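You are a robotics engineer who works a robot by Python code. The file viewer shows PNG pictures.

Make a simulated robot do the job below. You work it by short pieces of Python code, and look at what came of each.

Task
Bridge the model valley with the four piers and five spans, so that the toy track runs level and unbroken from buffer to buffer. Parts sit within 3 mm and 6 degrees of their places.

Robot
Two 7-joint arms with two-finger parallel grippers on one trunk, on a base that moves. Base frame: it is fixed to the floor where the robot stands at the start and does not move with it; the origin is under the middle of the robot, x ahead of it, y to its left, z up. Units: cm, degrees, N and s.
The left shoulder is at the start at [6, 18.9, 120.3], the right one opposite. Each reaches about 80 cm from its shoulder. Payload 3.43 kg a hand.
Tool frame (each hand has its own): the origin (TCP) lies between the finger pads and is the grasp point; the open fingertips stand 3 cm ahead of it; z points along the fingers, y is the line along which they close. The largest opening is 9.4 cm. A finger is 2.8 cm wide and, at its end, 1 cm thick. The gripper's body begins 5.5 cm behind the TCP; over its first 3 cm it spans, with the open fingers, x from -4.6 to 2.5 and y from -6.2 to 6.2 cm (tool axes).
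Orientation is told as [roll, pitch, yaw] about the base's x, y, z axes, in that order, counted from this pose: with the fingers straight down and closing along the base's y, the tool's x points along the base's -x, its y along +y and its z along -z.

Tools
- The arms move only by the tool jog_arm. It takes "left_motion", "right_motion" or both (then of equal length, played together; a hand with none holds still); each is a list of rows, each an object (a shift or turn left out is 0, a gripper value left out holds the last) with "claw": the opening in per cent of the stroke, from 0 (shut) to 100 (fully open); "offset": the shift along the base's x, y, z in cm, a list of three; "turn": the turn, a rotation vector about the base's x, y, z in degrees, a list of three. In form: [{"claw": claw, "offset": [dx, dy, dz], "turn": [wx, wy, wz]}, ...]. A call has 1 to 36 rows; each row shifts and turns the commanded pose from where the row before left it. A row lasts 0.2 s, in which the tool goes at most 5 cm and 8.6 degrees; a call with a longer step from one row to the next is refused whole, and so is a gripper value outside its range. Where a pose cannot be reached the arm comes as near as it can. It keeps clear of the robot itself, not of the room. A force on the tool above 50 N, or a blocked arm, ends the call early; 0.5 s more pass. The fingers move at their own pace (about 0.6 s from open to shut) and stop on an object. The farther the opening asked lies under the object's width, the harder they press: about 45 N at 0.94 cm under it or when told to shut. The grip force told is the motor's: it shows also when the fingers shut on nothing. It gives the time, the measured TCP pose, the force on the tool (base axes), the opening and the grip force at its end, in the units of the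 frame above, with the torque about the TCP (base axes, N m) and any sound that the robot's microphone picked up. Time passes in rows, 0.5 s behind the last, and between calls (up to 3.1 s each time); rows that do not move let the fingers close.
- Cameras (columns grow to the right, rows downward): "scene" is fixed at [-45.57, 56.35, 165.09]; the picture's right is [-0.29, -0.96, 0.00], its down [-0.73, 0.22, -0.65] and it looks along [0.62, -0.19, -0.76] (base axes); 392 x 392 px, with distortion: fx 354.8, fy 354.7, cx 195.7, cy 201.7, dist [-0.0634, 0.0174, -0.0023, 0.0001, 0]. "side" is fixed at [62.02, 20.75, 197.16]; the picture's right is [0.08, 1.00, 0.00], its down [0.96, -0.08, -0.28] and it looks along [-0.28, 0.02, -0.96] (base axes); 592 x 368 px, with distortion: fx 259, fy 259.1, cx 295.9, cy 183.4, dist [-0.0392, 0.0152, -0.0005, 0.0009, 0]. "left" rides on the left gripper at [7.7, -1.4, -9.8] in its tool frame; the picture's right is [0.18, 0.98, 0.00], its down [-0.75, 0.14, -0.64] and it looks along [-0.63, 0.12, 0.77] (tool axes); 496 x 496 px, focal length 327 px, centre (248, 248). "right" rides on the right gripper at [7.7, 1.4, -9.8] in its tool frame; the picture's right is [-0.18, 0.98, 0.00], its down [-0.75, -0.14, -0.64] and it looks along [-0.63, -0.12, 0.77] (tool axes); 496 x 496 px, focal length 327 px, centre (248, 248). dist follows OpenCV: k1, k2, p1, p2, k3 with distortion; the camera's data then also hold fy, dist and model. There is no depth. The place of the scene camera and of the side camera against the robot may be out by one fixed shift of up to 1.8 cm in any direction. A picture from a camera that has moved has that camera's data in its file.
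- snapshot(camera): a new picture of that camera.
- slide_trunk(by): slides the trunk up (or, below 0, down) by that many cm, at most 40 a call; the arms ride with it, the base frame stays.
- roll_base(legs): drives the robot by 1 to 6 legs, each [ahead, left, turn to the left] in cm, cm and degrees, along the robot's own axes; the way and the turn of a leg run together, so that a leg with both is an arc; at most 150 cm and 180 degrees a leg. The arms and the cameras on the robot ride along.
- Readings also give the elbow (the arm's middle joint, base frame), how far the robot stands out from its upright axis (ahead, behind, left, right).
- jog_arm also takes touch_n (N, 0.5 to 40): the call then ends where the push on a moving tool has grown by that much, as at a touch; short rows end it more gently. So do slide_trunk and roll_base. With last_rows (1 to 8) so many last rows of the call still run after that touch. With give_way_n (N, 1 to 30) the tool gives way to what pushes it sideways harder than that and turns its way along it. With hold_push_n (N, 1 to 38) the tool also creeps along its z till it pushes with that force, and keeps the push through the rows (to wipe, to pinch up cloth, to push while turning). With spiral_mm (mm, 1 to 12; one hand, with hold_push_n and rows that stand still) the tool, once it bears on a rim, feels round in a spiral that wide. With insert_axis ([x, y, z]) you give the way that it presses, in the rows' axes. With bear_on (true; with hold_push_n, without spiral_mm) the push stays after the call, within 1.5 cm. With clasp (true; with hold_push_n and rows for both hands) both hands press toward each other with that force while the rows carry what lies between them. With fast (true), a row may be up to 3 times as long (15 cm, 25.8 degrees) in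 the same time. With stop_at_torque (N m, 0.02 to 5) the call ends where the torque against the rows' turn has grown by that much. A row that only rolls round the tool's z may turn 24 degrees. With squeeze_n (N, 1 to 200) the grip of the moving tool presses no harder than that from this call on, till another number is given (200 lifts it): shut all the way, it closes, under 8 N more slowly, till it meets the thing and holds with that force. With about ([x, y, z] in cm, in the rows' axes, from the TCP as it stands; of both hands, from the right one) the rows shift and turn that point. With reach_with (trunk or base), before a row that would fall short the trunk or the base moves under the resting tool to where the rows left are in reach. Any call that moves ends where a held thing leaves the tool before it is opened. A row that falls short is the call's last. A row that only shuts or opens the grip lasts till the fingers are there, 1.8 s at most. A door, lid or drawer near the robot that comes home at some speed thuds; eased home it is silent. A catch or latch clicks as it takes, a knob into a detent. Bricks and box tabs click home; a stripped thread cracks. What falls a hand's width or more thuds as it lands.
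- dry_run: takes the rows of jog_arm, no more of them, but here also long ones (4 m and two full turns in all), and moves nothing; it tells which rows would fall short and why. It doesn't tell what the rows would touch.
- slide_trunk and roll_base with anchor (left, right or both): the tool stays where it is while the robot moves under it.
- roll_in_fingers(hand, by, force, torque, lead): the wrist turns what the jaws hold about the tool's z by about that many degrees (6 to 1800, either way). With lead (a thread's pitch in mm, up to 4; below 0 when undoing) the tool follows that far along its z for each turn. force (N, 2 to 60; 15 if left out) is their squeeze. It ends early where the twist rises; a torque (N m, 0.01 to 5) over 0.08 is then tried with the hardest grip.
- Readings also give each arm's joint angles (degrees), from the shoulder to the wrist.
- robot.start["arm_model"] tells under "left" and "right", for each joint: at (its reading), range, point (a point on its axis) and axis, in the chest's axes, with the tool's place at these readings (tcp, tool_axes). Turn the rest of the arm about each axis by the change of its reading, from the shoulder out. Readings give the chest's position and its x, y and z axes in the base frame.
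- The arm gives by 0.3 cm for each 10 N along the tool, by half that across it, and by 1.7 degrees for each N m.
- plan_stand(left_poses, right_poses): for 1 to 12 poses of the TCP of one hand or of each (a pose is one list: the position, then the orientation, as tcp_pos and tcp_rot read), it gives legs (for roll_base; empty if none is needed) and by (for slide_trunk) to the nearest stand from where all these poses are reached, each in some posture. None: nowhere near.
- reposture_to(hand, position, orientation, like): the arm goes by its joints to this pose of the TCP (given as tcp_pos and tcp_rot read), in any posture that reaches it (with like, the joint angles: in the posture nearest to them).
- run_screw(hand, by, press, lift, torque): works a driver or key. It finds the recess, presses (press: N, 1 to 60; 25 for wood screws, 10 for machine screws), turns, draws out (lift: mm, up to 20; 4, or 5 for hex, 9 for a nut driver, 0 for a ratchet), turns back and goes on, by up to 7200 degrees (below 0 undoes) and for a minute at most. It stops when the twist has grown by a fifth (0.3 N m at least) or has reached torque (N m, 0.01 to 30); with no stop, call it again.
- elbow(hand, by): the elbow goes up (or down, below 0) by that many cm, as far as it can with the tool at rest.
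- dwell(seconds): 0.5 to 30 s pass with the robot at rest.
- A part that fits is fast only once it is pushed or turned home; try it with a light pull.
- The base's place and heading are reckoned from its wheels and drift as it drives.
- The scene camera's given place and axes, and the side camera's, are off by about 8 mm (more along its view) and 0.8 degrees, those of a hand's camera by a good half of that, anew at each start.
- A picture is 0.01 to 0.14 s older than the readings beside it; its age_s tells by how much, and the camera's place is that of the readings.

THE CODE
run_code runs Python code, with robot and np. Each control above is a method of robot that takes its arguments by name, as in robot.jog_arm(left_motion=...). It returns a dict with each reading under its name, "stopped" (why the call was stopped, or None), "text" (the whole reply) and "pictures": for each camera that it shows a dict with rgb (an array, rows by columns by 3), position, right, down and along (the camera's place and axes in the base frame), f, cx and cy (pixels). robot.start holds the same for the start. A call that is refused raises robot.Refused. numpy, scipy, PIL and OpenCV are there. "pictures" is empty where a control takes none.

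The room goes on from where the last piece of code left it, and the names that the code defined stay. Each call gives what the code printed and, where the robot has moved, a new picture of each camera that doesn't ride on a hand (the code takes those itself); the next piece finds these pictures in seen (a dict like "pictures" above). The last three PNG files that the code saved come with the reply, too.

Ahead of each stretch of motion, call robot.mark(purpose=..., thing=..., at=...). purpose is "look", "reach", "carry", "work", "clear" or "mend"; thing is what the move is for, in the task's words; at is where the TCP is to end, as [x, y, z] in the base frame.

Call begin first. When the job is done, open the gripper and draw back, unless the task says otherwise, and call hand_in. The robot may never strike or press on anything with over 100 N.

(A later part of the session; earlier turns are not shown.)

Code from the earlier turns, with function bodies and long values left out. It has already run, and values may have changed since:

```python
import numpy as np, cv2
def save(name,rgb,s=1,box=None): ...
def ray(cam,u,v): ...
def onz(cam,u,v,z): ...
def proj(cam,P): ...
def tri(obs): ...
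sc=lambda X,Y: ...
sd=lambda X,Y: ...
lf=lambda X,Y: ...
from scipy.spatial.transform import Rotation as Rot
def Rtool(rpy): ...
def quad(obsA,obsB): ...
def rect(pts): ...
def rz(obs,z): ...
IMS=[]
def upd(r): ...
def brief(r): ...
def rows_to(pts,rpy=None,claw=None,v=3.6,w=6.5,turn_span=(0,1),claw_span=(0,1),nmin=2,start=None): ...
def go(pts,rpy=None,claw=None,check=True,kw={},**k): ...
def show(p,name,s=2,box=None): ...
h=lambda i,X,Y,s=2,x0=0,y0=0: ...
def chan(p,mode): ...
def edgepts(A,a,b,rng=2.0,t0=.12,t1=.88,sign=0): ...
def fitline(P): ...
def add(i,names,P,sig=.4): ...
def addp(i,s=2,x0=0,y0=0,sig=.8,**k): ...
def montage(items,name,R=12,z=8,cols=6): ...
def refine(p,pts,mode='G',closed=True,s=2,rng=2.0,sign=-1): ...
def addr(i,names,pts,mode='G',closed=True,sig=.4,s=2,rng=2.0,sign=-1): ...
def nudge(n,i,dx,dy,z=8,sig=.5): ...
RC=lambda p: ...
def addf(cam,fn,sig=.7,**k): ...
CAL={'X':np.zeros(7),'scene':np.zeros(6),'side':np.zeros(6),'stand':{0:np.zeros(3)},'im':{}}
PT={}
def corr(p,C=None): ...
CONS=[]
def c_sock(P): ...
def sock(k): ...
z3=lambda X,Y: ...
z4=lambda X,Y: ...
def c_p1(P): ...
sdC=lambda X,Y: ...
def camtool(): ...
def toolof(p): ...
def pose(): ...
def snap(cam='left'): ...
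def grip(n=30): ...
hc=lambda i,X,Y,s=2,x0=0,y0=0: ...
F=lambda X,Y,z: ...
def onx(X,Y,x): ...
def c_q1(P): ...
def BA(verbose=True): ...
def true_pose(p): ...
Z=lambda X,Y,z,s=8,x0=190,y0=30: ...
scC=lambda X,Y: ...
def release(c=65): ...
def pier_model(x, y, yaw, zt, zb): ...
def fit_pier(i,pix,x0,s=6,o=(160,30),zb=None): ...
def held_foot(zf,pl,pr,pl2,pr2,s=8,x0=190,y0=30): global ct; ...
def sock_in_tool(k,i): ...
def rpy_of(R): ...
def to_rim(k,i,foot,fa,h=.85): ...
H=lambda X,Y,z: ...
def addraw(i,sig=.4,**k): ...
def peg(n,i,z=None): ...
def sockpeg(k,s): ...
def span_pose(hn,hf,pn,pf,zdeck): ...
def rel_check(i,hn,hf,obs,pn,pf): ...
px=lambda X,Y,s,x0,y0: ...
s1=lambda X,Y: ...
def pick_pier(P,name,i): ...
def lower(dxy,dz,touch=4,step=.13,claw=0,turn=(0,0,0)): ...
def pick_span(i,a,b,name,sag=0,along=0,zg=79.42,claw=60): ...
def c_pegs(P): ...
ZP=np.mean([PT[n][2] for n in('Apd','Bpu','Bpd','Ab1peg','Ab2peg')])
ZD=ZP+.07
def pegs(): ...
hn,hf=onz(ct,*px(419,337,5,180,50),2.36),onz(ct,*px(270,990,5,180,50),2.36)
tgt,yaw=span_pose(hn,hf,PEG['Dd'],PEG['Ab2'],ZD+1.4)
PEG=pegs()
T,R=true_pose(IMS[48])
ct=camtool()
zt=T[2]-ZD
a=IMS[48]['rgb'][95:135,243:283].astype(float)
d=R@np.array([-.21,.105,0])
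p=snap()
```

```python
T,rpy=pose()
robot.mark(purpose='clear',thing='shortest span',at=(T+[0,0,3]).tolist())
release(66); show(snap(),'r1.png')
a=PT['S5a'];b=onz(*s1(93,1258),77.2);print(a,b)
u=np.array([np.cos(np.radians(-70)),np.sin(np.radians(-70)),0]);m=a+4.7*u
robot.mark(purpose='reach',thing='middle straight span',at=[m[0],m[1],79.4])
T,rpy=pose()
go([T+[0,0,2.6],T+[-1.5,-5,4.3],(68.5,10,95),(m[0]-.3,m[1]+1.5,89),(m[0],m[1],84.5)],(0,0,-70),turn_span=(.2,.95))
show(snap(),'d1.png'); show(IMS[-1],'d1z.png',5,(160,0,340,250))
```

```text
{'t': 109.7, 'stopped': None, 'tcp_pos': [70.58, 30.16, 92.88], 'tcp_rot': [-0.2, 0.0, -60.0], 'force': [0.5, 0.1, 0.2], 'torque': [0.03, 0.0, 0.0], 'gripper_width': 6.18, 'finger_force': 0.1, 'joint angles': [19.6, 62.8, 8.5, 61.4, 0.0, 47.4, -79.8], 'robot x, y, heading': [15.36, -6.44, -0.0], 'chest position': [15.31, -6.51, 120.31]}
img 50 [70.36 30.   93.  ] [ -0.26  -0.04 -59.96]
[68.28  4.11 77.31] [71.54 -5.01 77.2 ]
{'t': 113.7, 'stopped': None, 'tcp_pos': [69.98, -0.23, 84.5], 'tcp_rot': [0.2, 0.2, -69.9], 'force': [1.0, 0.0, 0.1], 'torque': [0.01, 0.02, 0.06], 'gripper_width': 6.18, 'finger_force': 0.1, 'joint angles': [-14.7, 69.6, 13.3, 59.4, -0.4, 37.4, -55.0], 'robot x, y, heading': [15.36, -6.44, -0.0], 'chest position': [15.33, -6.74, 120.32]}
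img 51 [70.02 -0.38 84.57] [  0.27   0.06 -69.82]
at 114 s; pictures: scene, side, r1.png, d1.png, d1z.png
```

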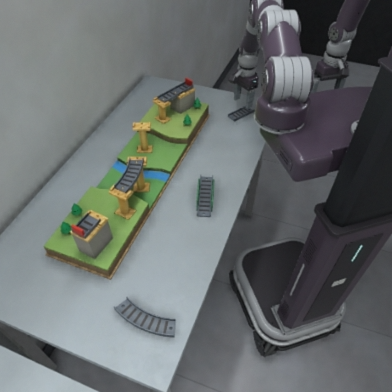

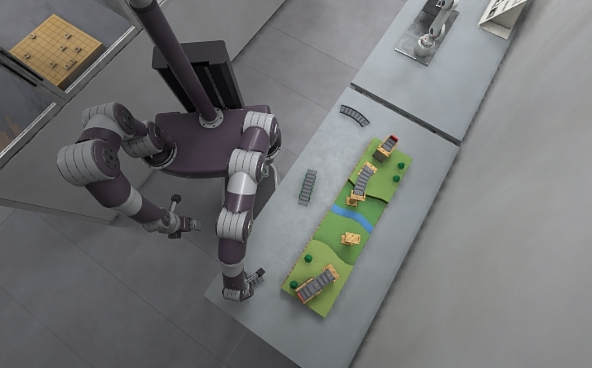

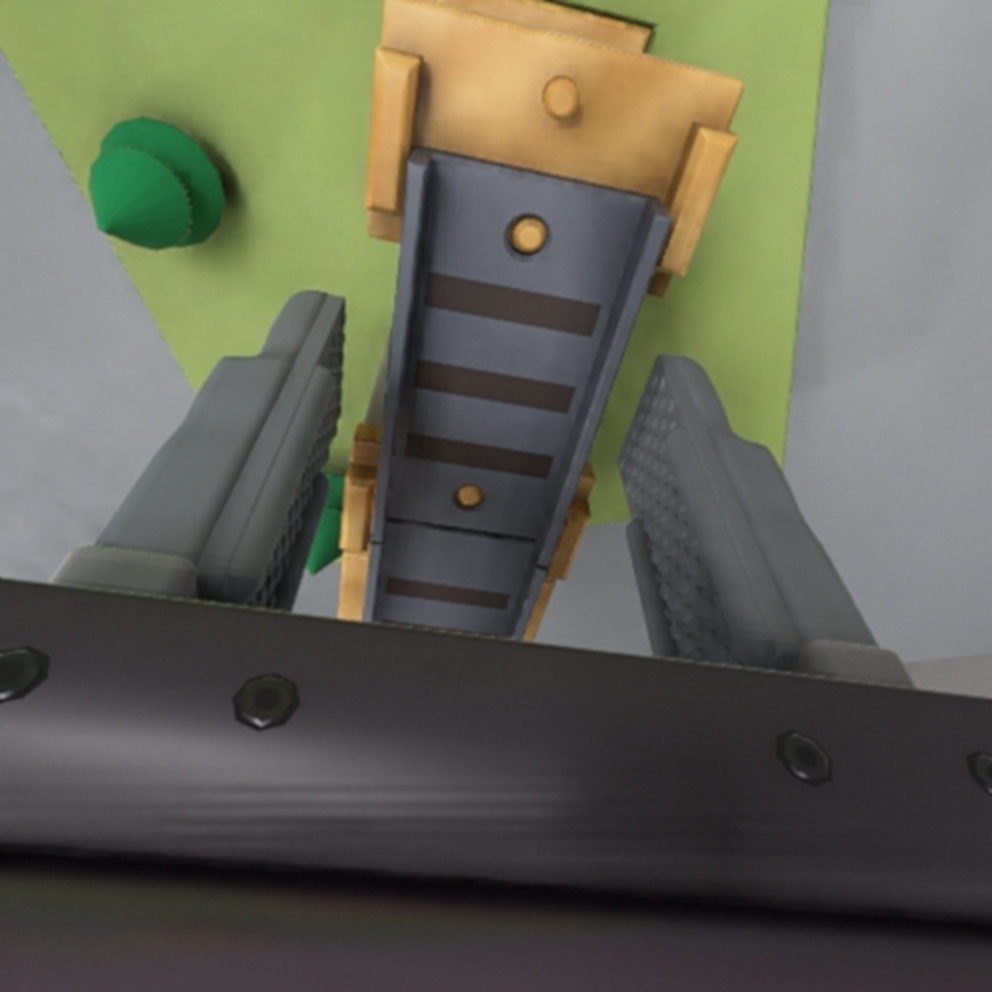

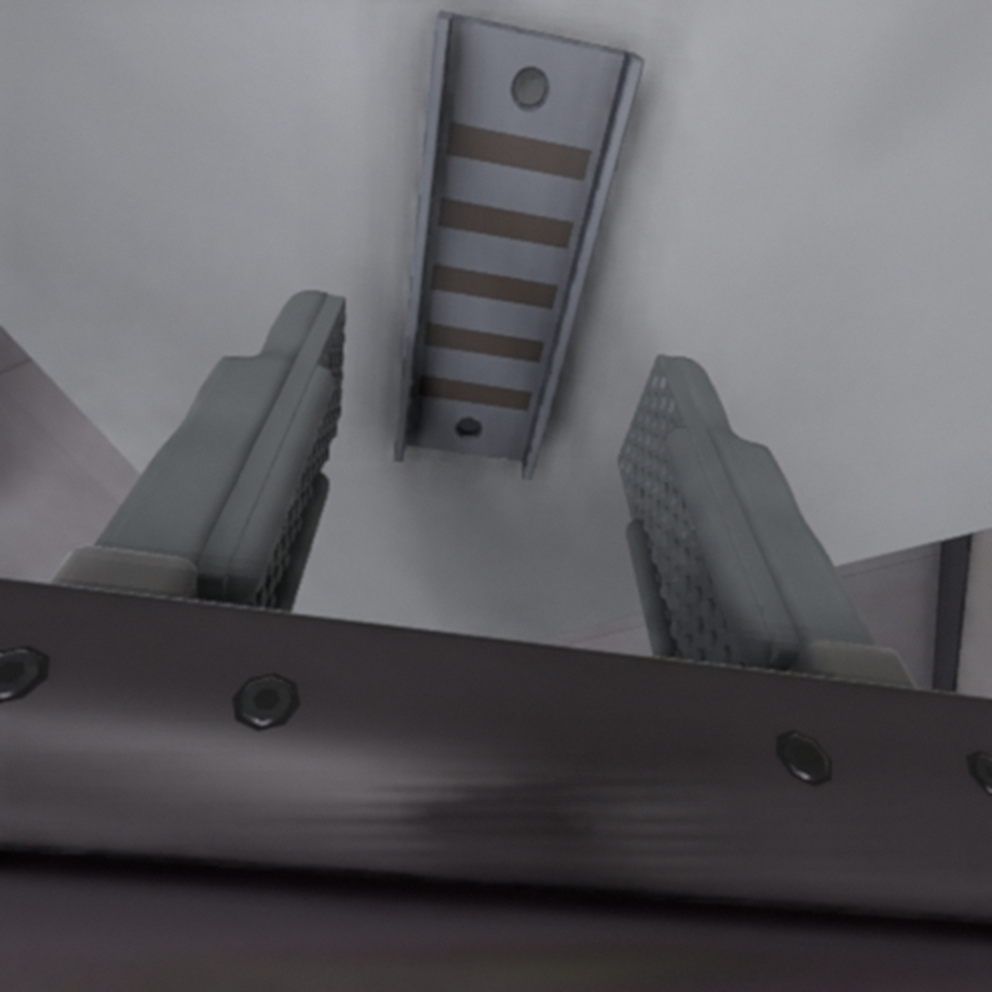

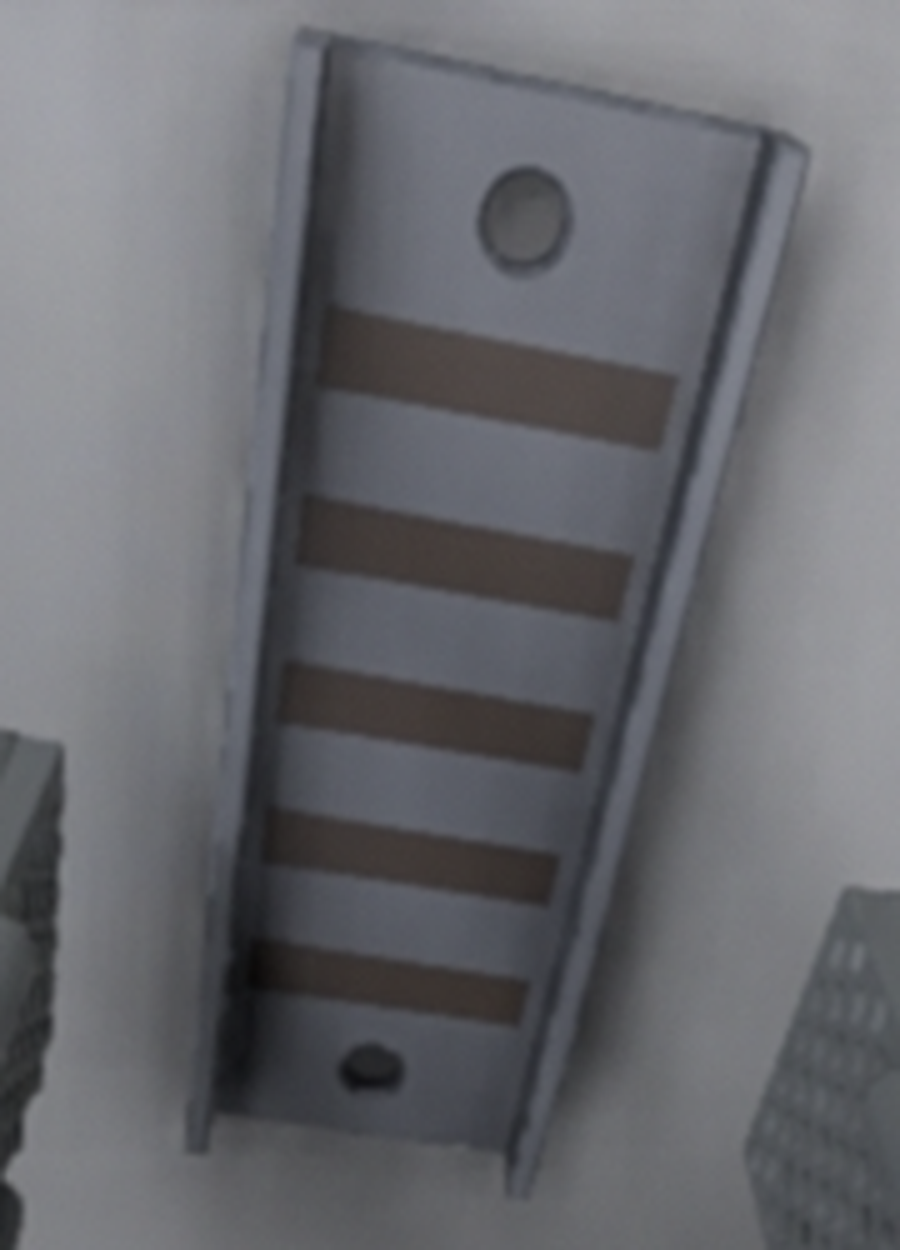

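```python
addp(51,5,160,0,.3,S5a=(525,221),S5b=(371,1070))
addp(50,Dpu=(561,98),Dpd=(528,235),Ab2peg=(469,495),D1=(659,24),sig=.5)
SD=BA(False);print(CAL['im'][51],PT['S5a'],PT['Dpu'],PT['Dpd'],PT['Ab2peg'])
a,b=peg('S5a',51,77.22),peg('S5b',51,77.22);print(a,b,np.linalg.norm(a-b))
pg=pick_span(51,a,b,'middle straight span',zg=79.38)
show(pg,'e1z.png',5,(180,20,360,310))
```

```text
[-0.02  0.   -0.    0.    0.02 -0.  ] [68.3   4.11 77.3 ] [67.78 34.68 90.66] [68.82 32.78 90.68] [71.93 27.35 90.65]
[68.31  4.11 77.22] [71.63 -4.56 77.22] 9.278802643896997
[69.89 -0.25 79.38] -69.0169964437899
{'t': 116.6, 'stopped': None, 'tcp_pos': [69.97, -0.04, 79.21], 'tcp_rot': [0.1, 0.3, -69.1], 'force': [-0.6, -0.1, -0.1], 'torque': [0.0, -0.03, 0.0], 'gripper_width': 5.59, 'finger_force': 0.1, 'joint angles': [-14.5, 79.2, 12.0, 52.1, -0.4, 36.6, -54.4], 'robot x, y, heading': [15.36, -6.44, -0.0], 'chest position': [15.34, -6.74, 120.32]}
img 52 [69.82 -0.17 79.33] [  0.1    0.22 -68.96]
{'t': 117.6, 'stopped': None, 'tcp_pos': [69.96, -0.02, 79.21], 'tcp_rot': [0.0, 0.3, -69.1], 'force': [-1.1, 0.4, 0.0], 'torque': [-0.02, -0.03, 0.01], 'gripper_width': 4.3, 'finger_force': 44.7, 'joint angles': [-14.5, 79.3, 12.0, 52.0, -0.3, 36.8, -54.5], 'robot x, y, heading': [15.36, -6.44, -0.0], 'chest position': [15.33, -6.74, 120.32]}
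img 53 [69.88 -0.22 79.32] [ -0.04   0.12 -69.1 ]
at 118 s; pictures: scene, side, e0.png, e1.png, e1z.png
```

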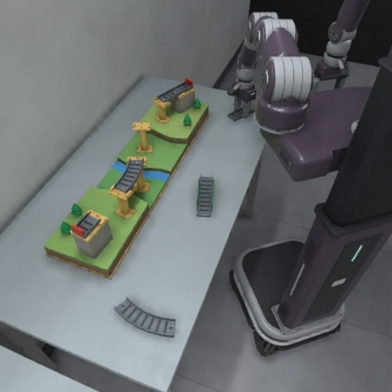

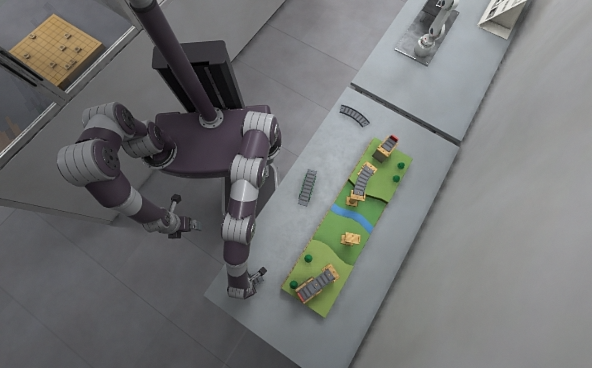

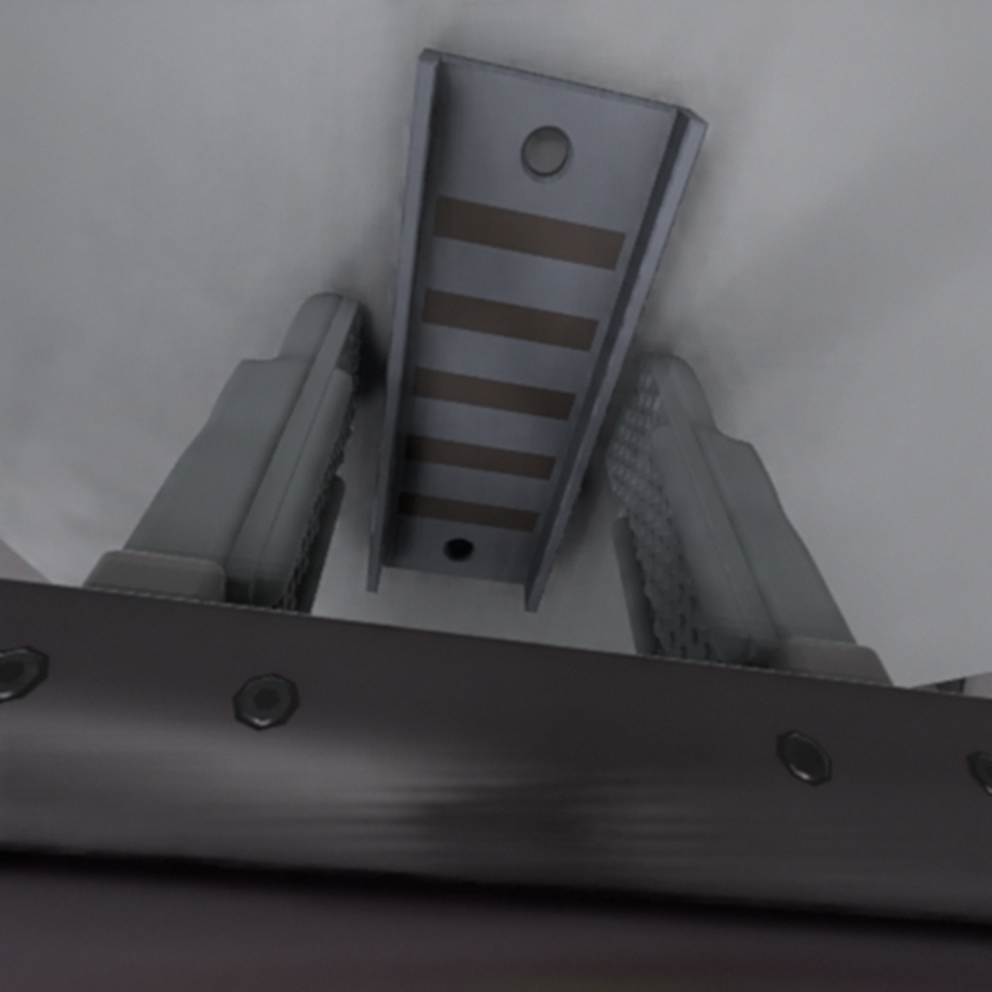

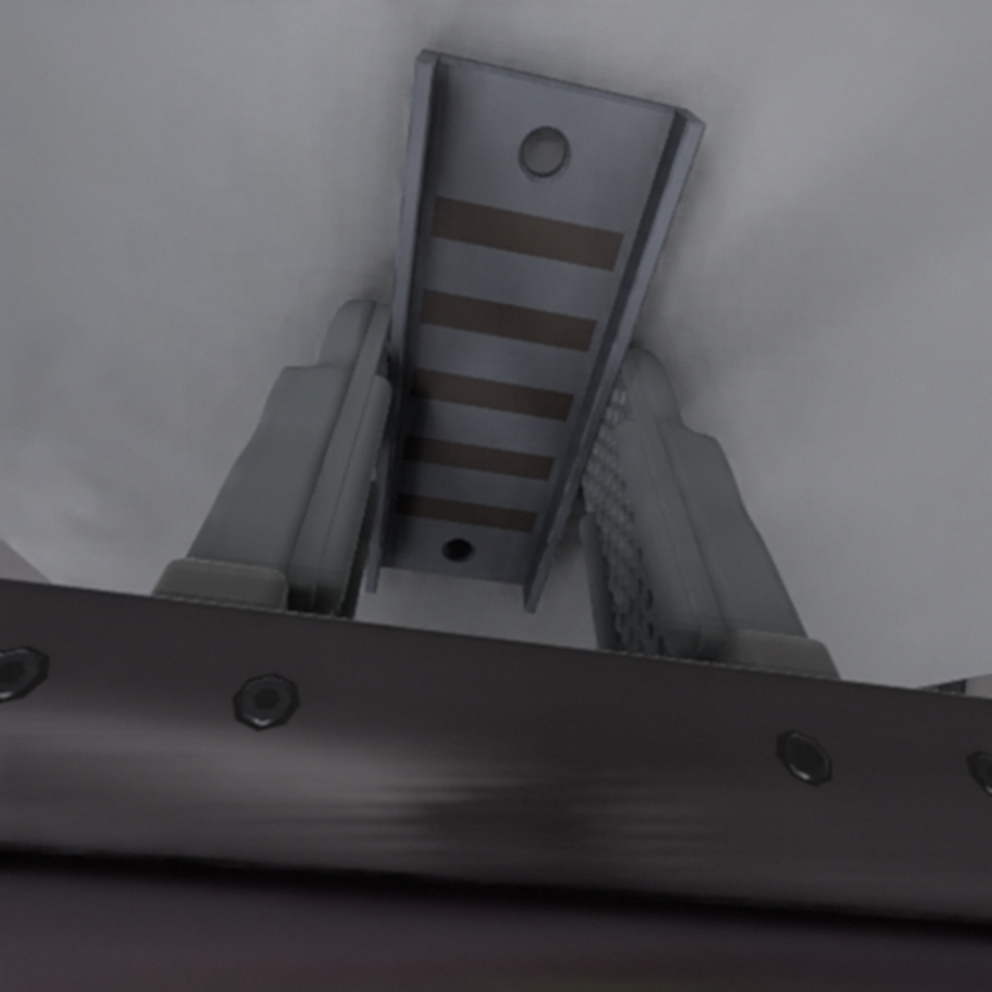

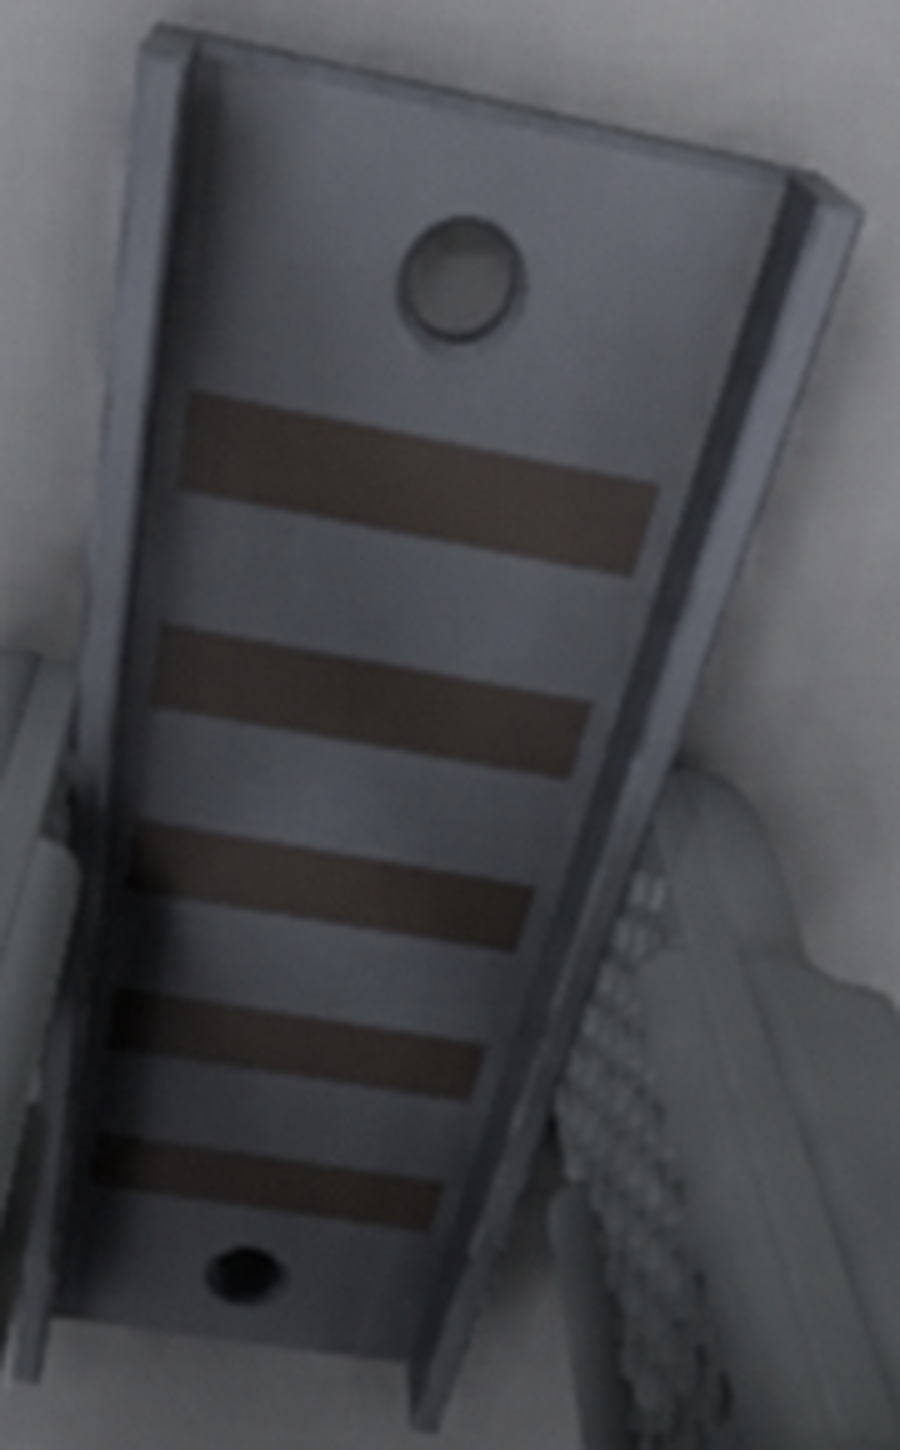

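```python
ZP=np.mean([PT[n][2] for n in('Apd','Bpu','Bpd','Ab1peg','Ab2peg')]);ZD=ZP+.07;PEG=pegs()
ct=camtool();hn,hf=onz(ct,*px(461,284,5,180,20),2.08),onz(ct,*px(245,1279,5,180,20),2.08);print(hn,hf,np.linalg.norm(hn-hf))
tgt,yaw=span_pose(hn,hf,PEG['Ab1'],PEG['Au'],ZD+1.4);print(tgt,yaw)
robot.mark(purpose='carry',thing='middle straight span',at=(tgt-[0,0,1.4]).tolist())
T,_=pose()
go([T+[0,0,2.5],(66,3,88),(52,18,95),(35,39.5,96.5),tgt+[1.5,-4.5,2],tgt],(0,0,yaw),claw=0,turn_span=(.1,.9),v=4.2)
p=snap();show(p,'c1.png');show(p,'c1z.png',5,(160,0,400,320))
```

```text
Au [26.09 56.18 90.62] [26.13 56.23 90.62]
Cu [54.74 43.98 90.62] [54.71 43.97 90.62]
Cd [56.82 43.37 90.62] [56.82 43.39 90.62]
Du [67.78 34.68 90.66] [67.83 34.7  90.62]
Dd [68.82 32.78 90.68] [68.9  32.8  90.62]
[ 4.61 -0.    2.08] [-4.75  0.    2.08] 9.35394861843433
[22.84 59.61 94.17] -46.22381876577343
{'t': 124.0, 'stopped': None, 'tcp_pos': [23.09, 59.81, 94.28], 'tcp_rot': [0.4, -0.2, -46.6], 'force': [0.1, 0.0, -0.1], 'torque': [0.01, -0.01, -0.03], 'gripper_width': 4.3, 'finger_force': 44.8, 'joint angles': [87.7, 48.6, 18.0, 75.4, 0.7, 37.8, -134.9], 'robot x, y, heading': [15.36, -6.44, -0.0], 'chest position': [15.17, -6.49, 120.36]}
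img 54 [22.97 59.58 94.23] [  0.32  -0.25 -46.37]
at 124 s; pictures: scene, side, c1.png, c1z.png
```

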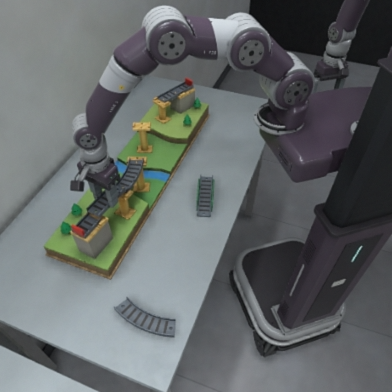

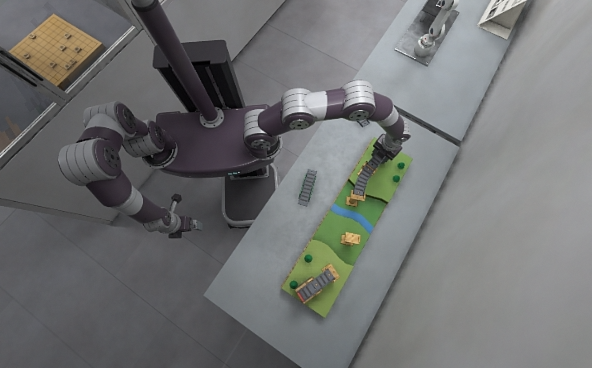

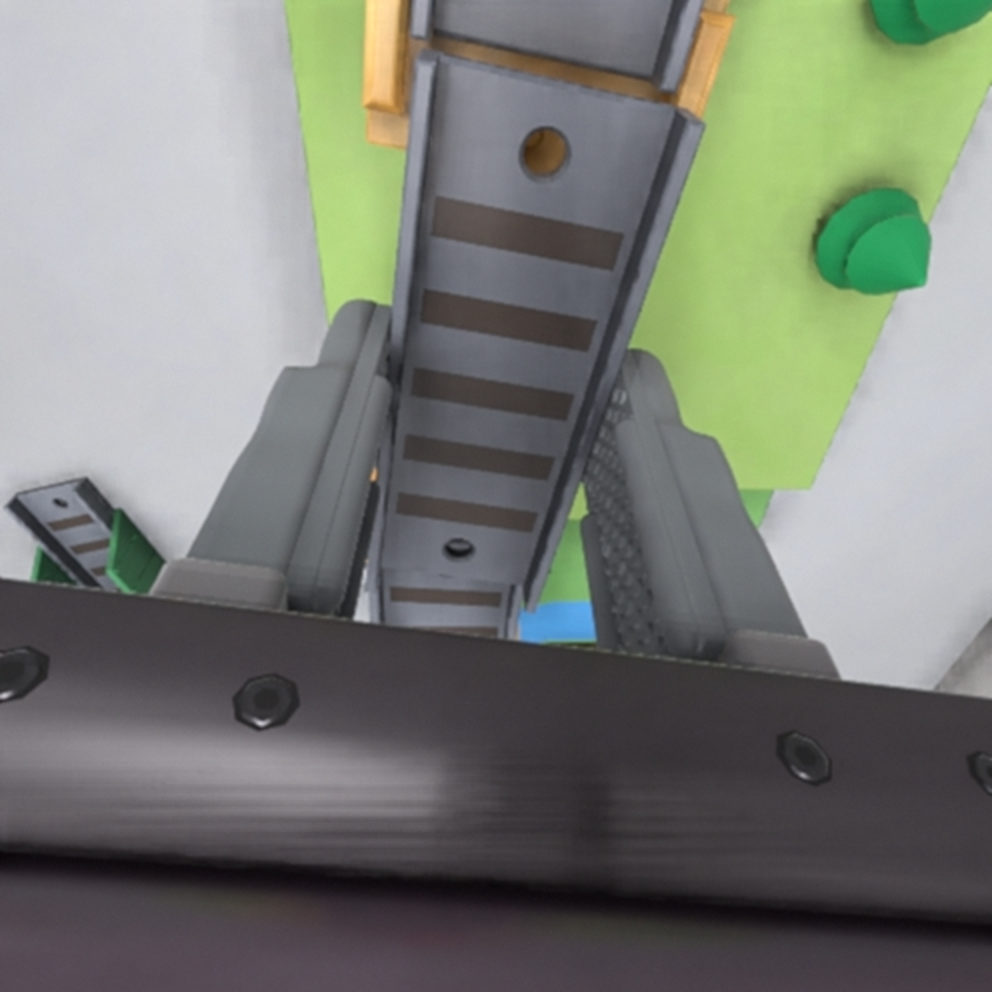

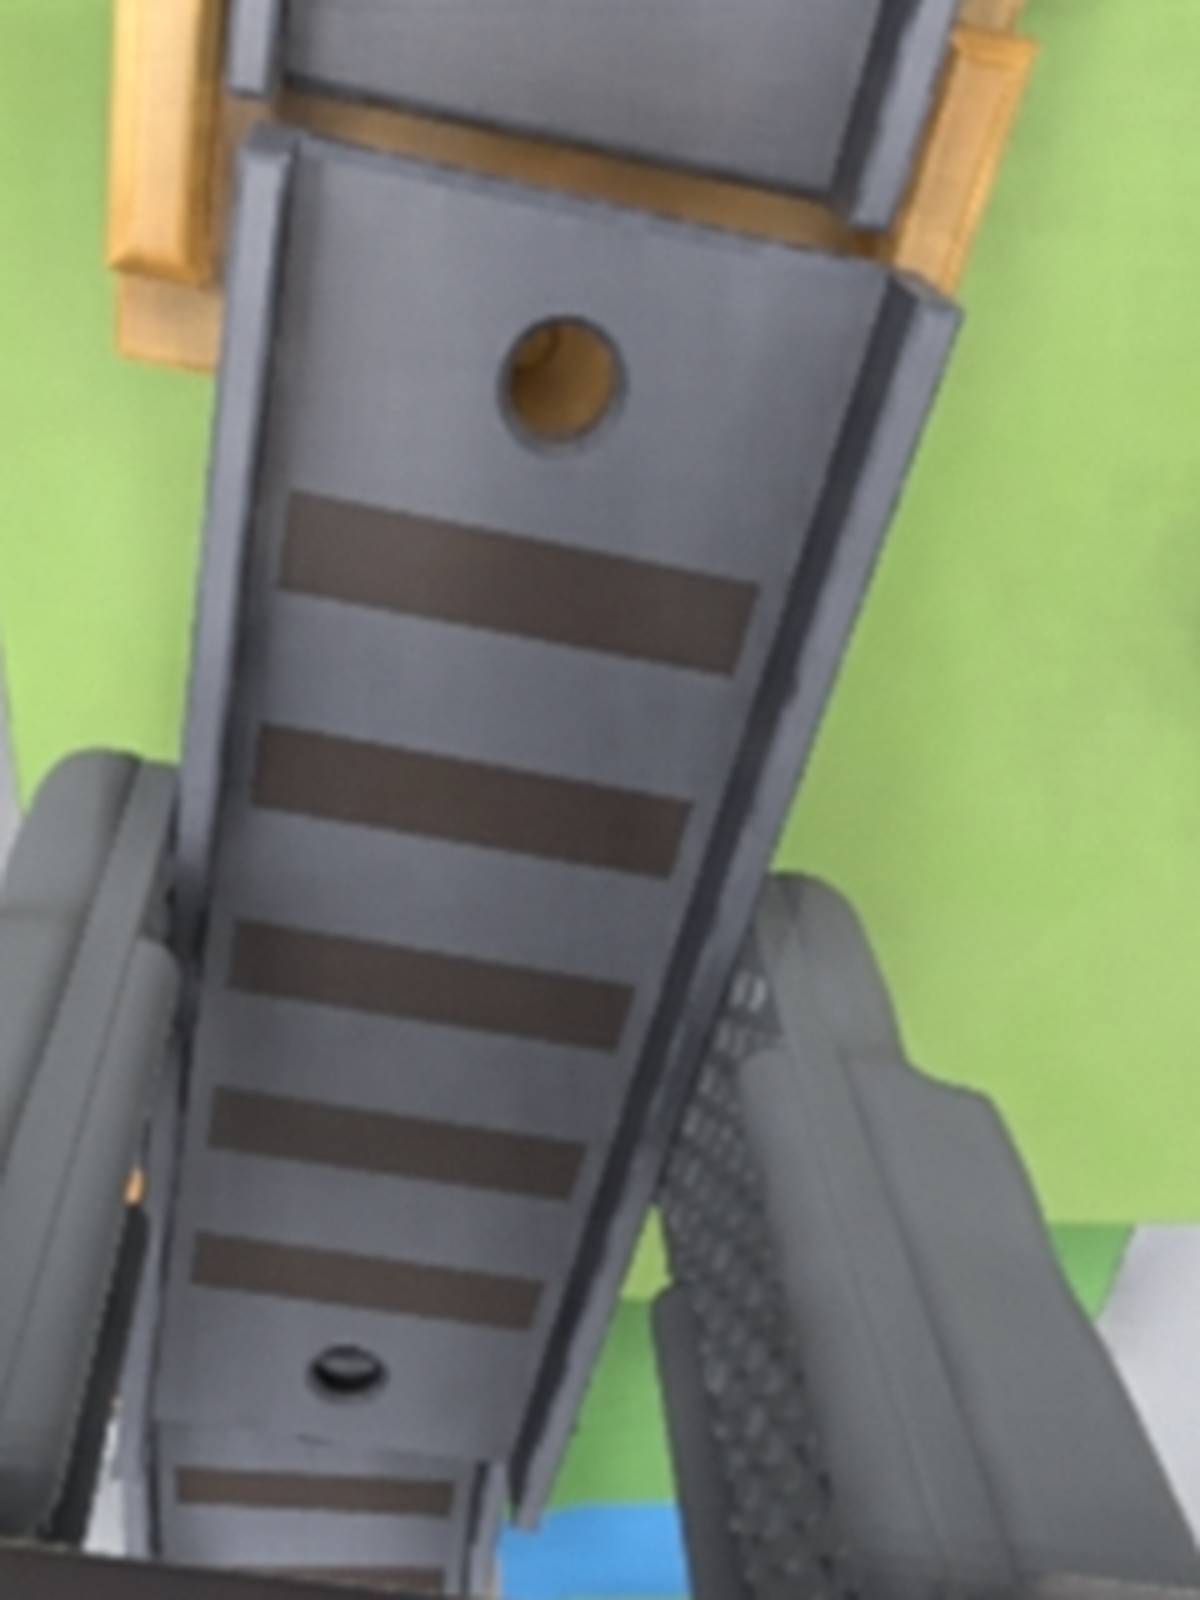

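```python
addp(54,abF=(811,488),S3a=(61,502),sig=.6)
addp(54,5,160,0,.5,sl0=(178,1468),sl1=(455,1484),sl2=(450,1518),sl3=(176,1503),ab1c=(116,353))
addp(29,5,200,0,.4,sl0=(179,281),sl1=(640,479),sl2=(592,575),sl3=(145,388))
addp(29,Apd=(591,88),Bpu=(471,576),abF=(921,343),sig=.5)
addp(30,sl0=(607,92),sl1=(710,171),sl2=(696,193),sl3=(592,118),sig=.6)
addp(18,ab1c=(965,320),sig=.8);addp(2,ab1c=(663,425),sig=.7)
SD=BA();T,R=true_pose(IMS[54]);ct=camtool();zt=T[2]-ZD
for n in 'sl0 sl1 sl2 sl3 ab1c Ab1peg Apd S3a'.split(): print(n,PT[n],R.T@(PT[n]-T))
PEG=pegs()
e0,e1=Z(287,72,zt,5,160,0),Z(833,190,zt,5,160,0);print('fixed end',e0,e1,(e0+e1)/2)
print('own end',Z(300,152,2.08,5,160,0),Z(885,278,2.08,5,160,0),'peg seen',Z(513,318,zt+.07,5,160,0))
print({k:R.T@(PEG[k]-T) for k in('Ab1','Au','Ad')},hn,hf,rpy_of(R))
a=IMS[54]['rgb'][56:96,252:292].astype(float);save('m.png',np.clip(a*1.5,0,255),16)
```

```text
cost 477.6 dof 597
X [-0.02  0.56  0.47  0.02  0.31 -0.24 -0.18] +- [0.02 0.03 0.02 0.06 0.05 0.05 0.12] X tool [-0.73  0.12 -0.  ] stand {1: array([ 0.02, -0.14, -0.09]), 0: array([0., 0., 0.])}
0 rms 0.62 [-0.03 -0.03  0.05  0.07  0.01  0.02] [('terD', [-1.9, -1.9])]
2 rms 0.43 [-0.05  0.01  0.01  0.    0.01  0.05] [('S2wo', [-0.1, -1.6])]
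scene rms 0.56  [('P1b3', [-1.6, -0.9])]
7 rms 0.41 [-0.02  0.04 -0.   -0.07  0.06 -0.08] [('Q1c0', [0.8, 0.8])]
16 rms 0.6 [ 0.03  0.04  0.04  0.11 -0.1   0.02] [('abN', [0.1, 1.8])]
18 rms 0.51 [-0.09  0.    0.02 -0.01  0.17  0.  ] [('B1', [0.7, -1.7])]
19 rms 0.38 [ 0.01  0.04 -0.02 -0.01  0.04 -0.09] [('A3', [0.7, 0.5])]
26 rms 0.91 [ 0.07 -0.04 -0.04 -0.05 -0.05  0.15] [('A3', [-1.4, 1.9]), ('B2', [0.9, -1.0])]
31 rms 0.46 [-0.02  0.01  0.05 -0.02 -0.07  0.03] [('C3', [0.5, 0.8]), ('D3', [-1.0, 0.1])]
39 rms 0.83 [ 0.03  0.02  0.11  0.14 -0.17  0.05] [('terD', [-0.6, 2.2])]
51 rms 0.01 [-0.02  0.   -0.    0.    0.02 -0.  ] []
50 rms 0.27 [ 0.05 -0.02 -0.04 -0.03  0.05  0.06] []
54 rms 0.16 [ 0.01  0.01 -0.02  0.03 -0.02 -0.05] []
sl0 [27.3  52.74 90.79] [-7.93 -1.61  3.45]
sl1 [29.48 55.28 90.81] [-7.59  1.72  3.45]
sl2 [29.99 54.85 90.8 ] [-8.26  1.79  3.46]
sl3 [27.8  52.31 90.79] [-8.59 -1.55  3.45]
ab1c [18.1  60.18 90.22] [ 3.8  -3.14  3.95]
Ab1peg [19.64 62.89 90.62] [ 4.7  -0.16  3.57]
Apd [27.65 54.64 90.58] [-6.8  -0.05  3.66]
S3a [22.34 31.68 77.3 ] [-19.71 -19.8   16.88]
Au [26.09 56.17 90.62] [26.11 56.21 90.62]
Cu [54.74 43.97 90.62] [54.71 43.97 90.62]
Cd [56.82 43.36 90.62] [56.81 43.39 90.62]
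Du [67.78 34.68 90.66] [67.83 34.7  90.62]
Dd [68.82 32.77 90.67] [68.9  32.8  90.62]
fixed end [ 5.8  -2.08  3.52] [5.86 1.71 3.52] [ 5.83 -0.19  3.52]
own end [ 5.55 -1.87  2.08] [5.59 1.87 2.08] peg seen [ 4.66 -0.29  3.59]
{'Ab1': array([ 4.7 , -0.16,  3.57]), 'Au': array([-4.6 , -0.1 ,  3.61]), 'Ad': array([-6.8 , -0.05,  3.66])} [ 4.61 -0.    2.08] [-4.75  0.    2.08] [  0.35  -0.25 -46.42]
at 124 s; pictures: m.png
```

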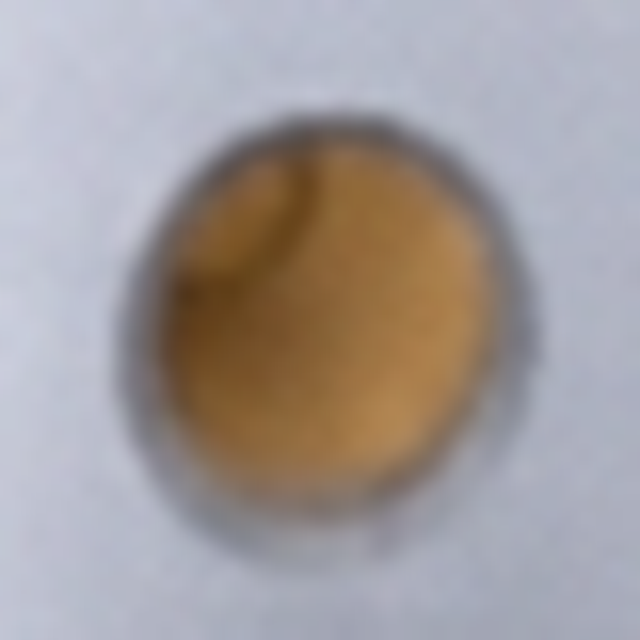

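```python
d=R@np.array([.09,-.155,0]);tv=Rot.from_euler('z',-46.4,degrees=True).apply([-.3,.25,0])+[0,0,.4];print(d,tv)
lower(d[:2],2.0,touch=3.5,step=.16,turn=tv)
p=snap();show(p,'c1.png');show(p,'c1z.png',5,(160,0,400,320))
```

```text
[-0.17 -0.04 -0.  ] [-0.03  0.39  0.4 ]
{'t': 126.8, 'stopped': "stopped in row 11 (left hand): the force on the tool changed by as much as was asked; the commanded pose now lies on the row's line, as far along as the tool got", 'tcp_pos': [22.88, 59.72, 92.67], 'tcp_rot': [0.1, 0.2, -46.0], 'force': [0.0, -0.1, 0.0], 'torque': [0.0, 0.02, 0.0], 'gripper_width': 4.3, 'finger_force': 45.4, 'joint angles': [87.7, 50.3, 18.5, 74.7, -0.2, 36.3, -133.7], 'robot x, y, heading': [15.36, -6.44, -0.0], 'chest position': [15.18, -6.5, 120.36]}
  >> stopped in row 11 (left hand): the force on the tool changed by as much as was asked; the commanded pose now lies on the row's line, as far along as the tool got
img 55 [22.7  59.6  92.96] [  0.09   0.2  -45.99]
at 127 s; pictures: scene, side, c1.png, c1z.png
```

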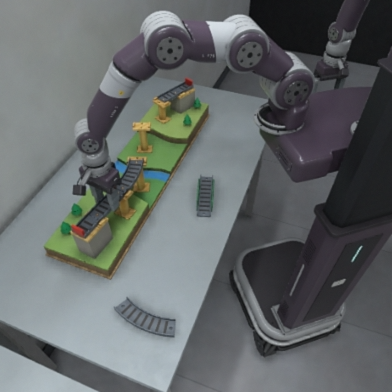

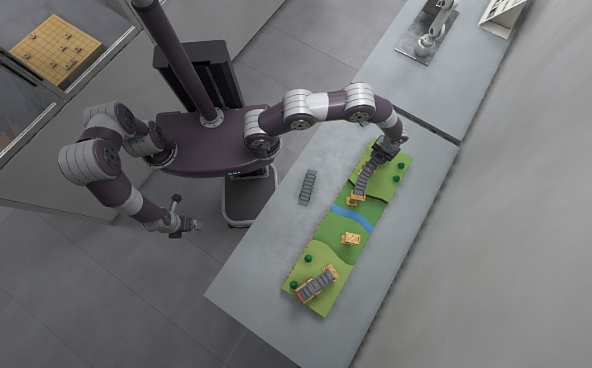

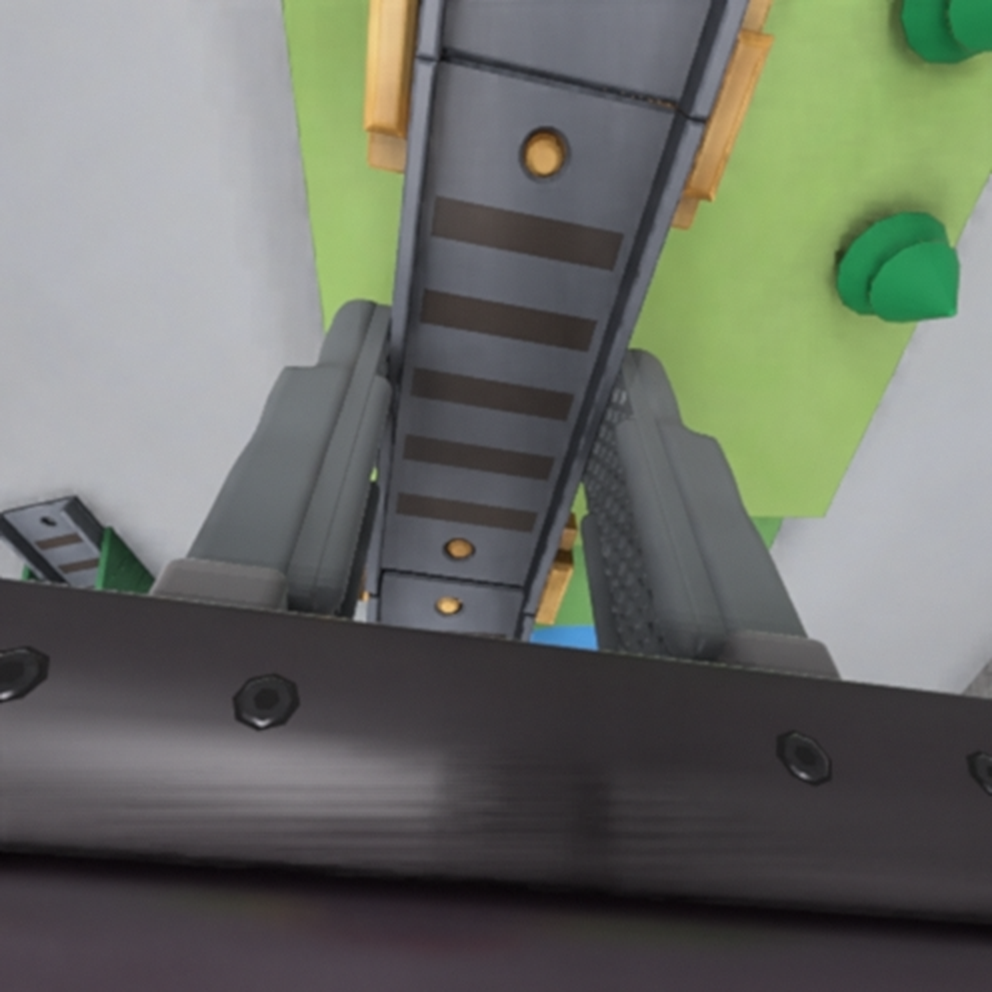

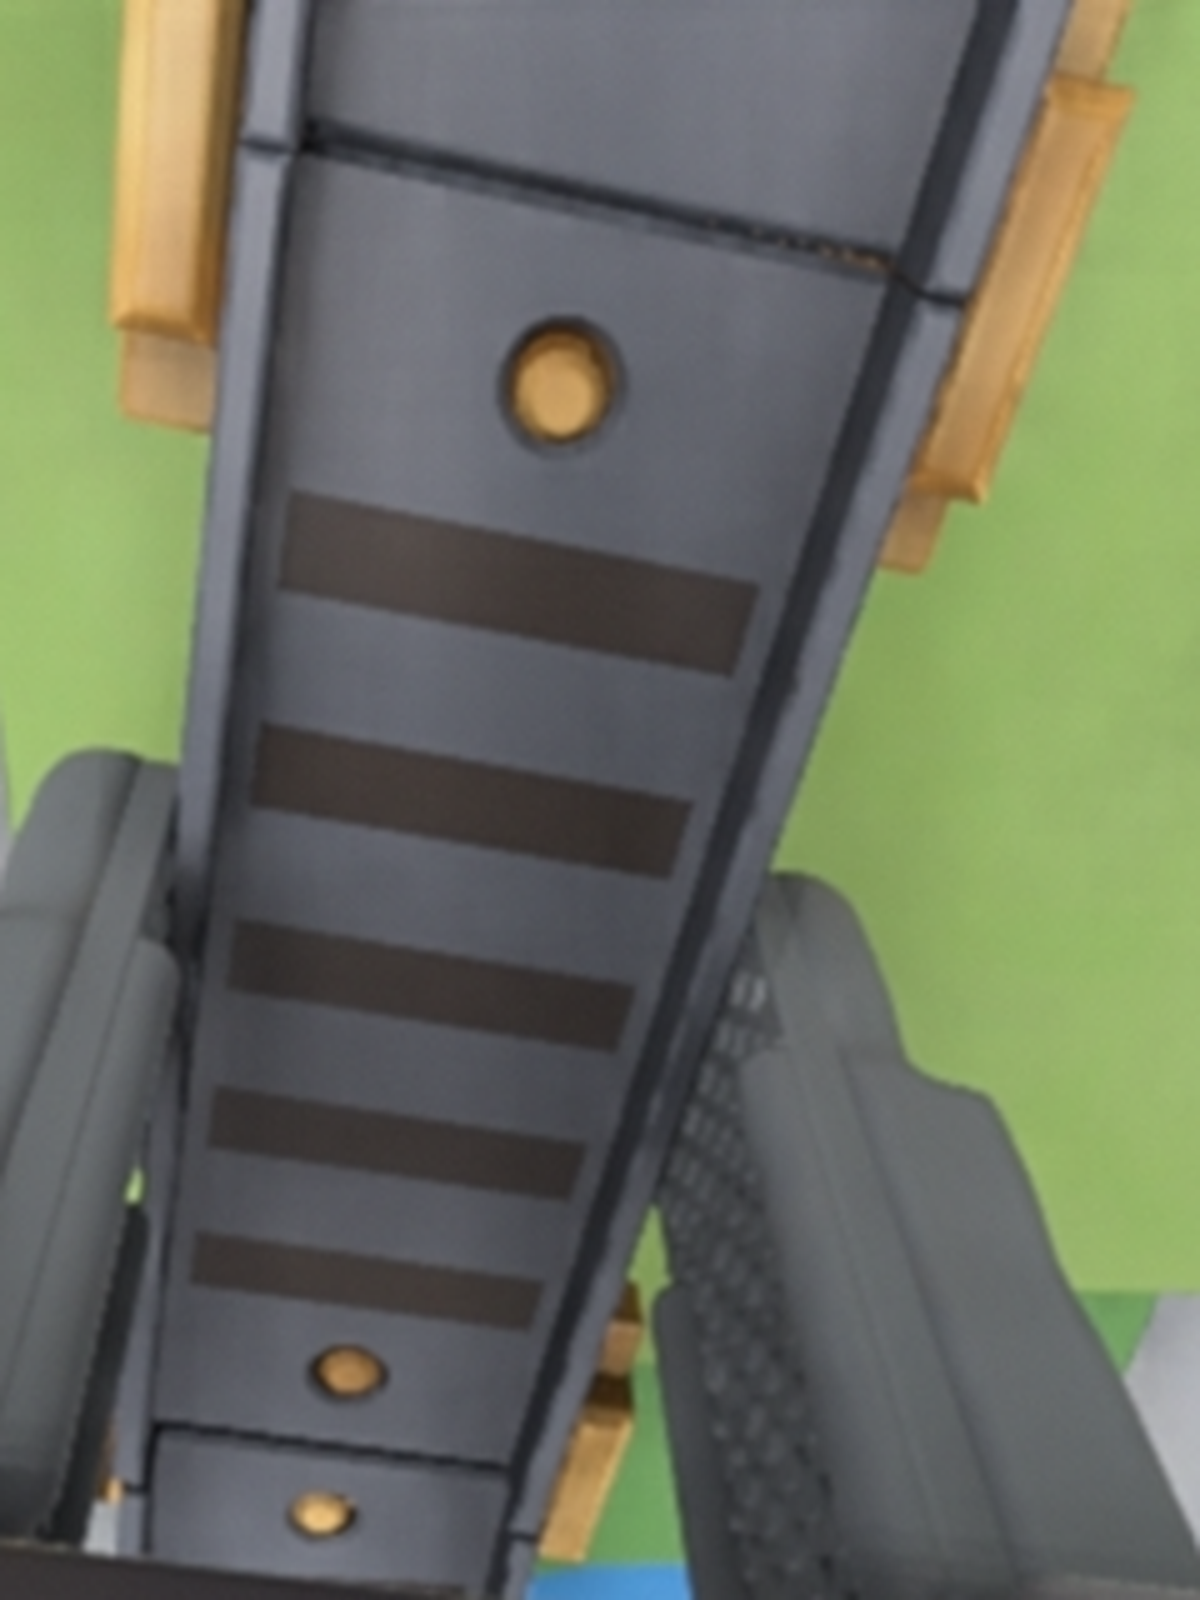

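```python
T,rpy=pose()
robot.mark(purpose='clear',thing='middle straight span',at=(T+[0,0,3]).tolist())
release(66); show(snap(),'r1.png')
a,b=PT['S1b'],PT['S1a'];u=(b-a)[:2]/np.linalg.norm((b-a)[:2]);n_=np.array([-u[1],u[0]])
m=(a+b)[:2]/2+1.17*n_-1.2*u;yaw=np.degrees(np.arctan2(u[1],u[0]))+3.3;print(m,yaw)
robot.mark(purpose='reach',thing='large curved span',at=[m[0],m[1],79.4])
T,rpy=pose()
go([T+[0,0,2.6],T+[-5,-2.5,4.3],(4,55,94),(m[0]+1.2,m[1],88),(m[0],m[1],84.5)],(0,0,yaw),turn_span=(.15,.95),w=7.5)
show(snap(),'d1.png'); show(IMS[-1],'d1z.png',5,(140,0,360,280))
```

```text
{'t': 127.4, 'stopped': None, 'tcp_pos': [22.75, 59.82, 92.78], 'tcp_rot': [0.0, 0.2, -46.0], 'force': [-0.1, -0.7, 0.3], 'torque': [-0.01, -0.01, 0.01], 'gripper_width': 6.18, 'finger_force': 0.0, 'joint angles': [87.8, 50.4, 18.5, 74.5, -0.2, 36.4, -133.8], 'robot x, y, heading': [15.36, -6.43, -0.0], 'chest position': [15.16, -6.49, 120.36]}
img 56 [22.63 59.65 92.8 ] [ -0.     0.09 -45.96]
[-7.97 56.07] 51.52132581754863
{'t': 132.6, 'stopped': None, 'tcp_pos': [-7.86, 56.09, 84.5], 'tcp_rot': [-0.3, 0.0, 51.4], 'force': [0.5, -0.1, 0.1], 'torque': [0.0, 0.01, -0.02], 'gripper_width': 6.18, 'finger_force': 0.1, 'joint angles': [123.3, 74.1, 11.7, 51.1, 0.1, 43.3, -72.2], 'robot x, y, heading': [15.36, -6.44, -0.0], 'chest position': [15.04, -6.47, 120.44]}
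img 57 [-7.89 55.93 84.53] [-0.3  -0.05 51.39]
at 133 s; pictures: scene, side, r1.png, d1.png, d1z.png
```

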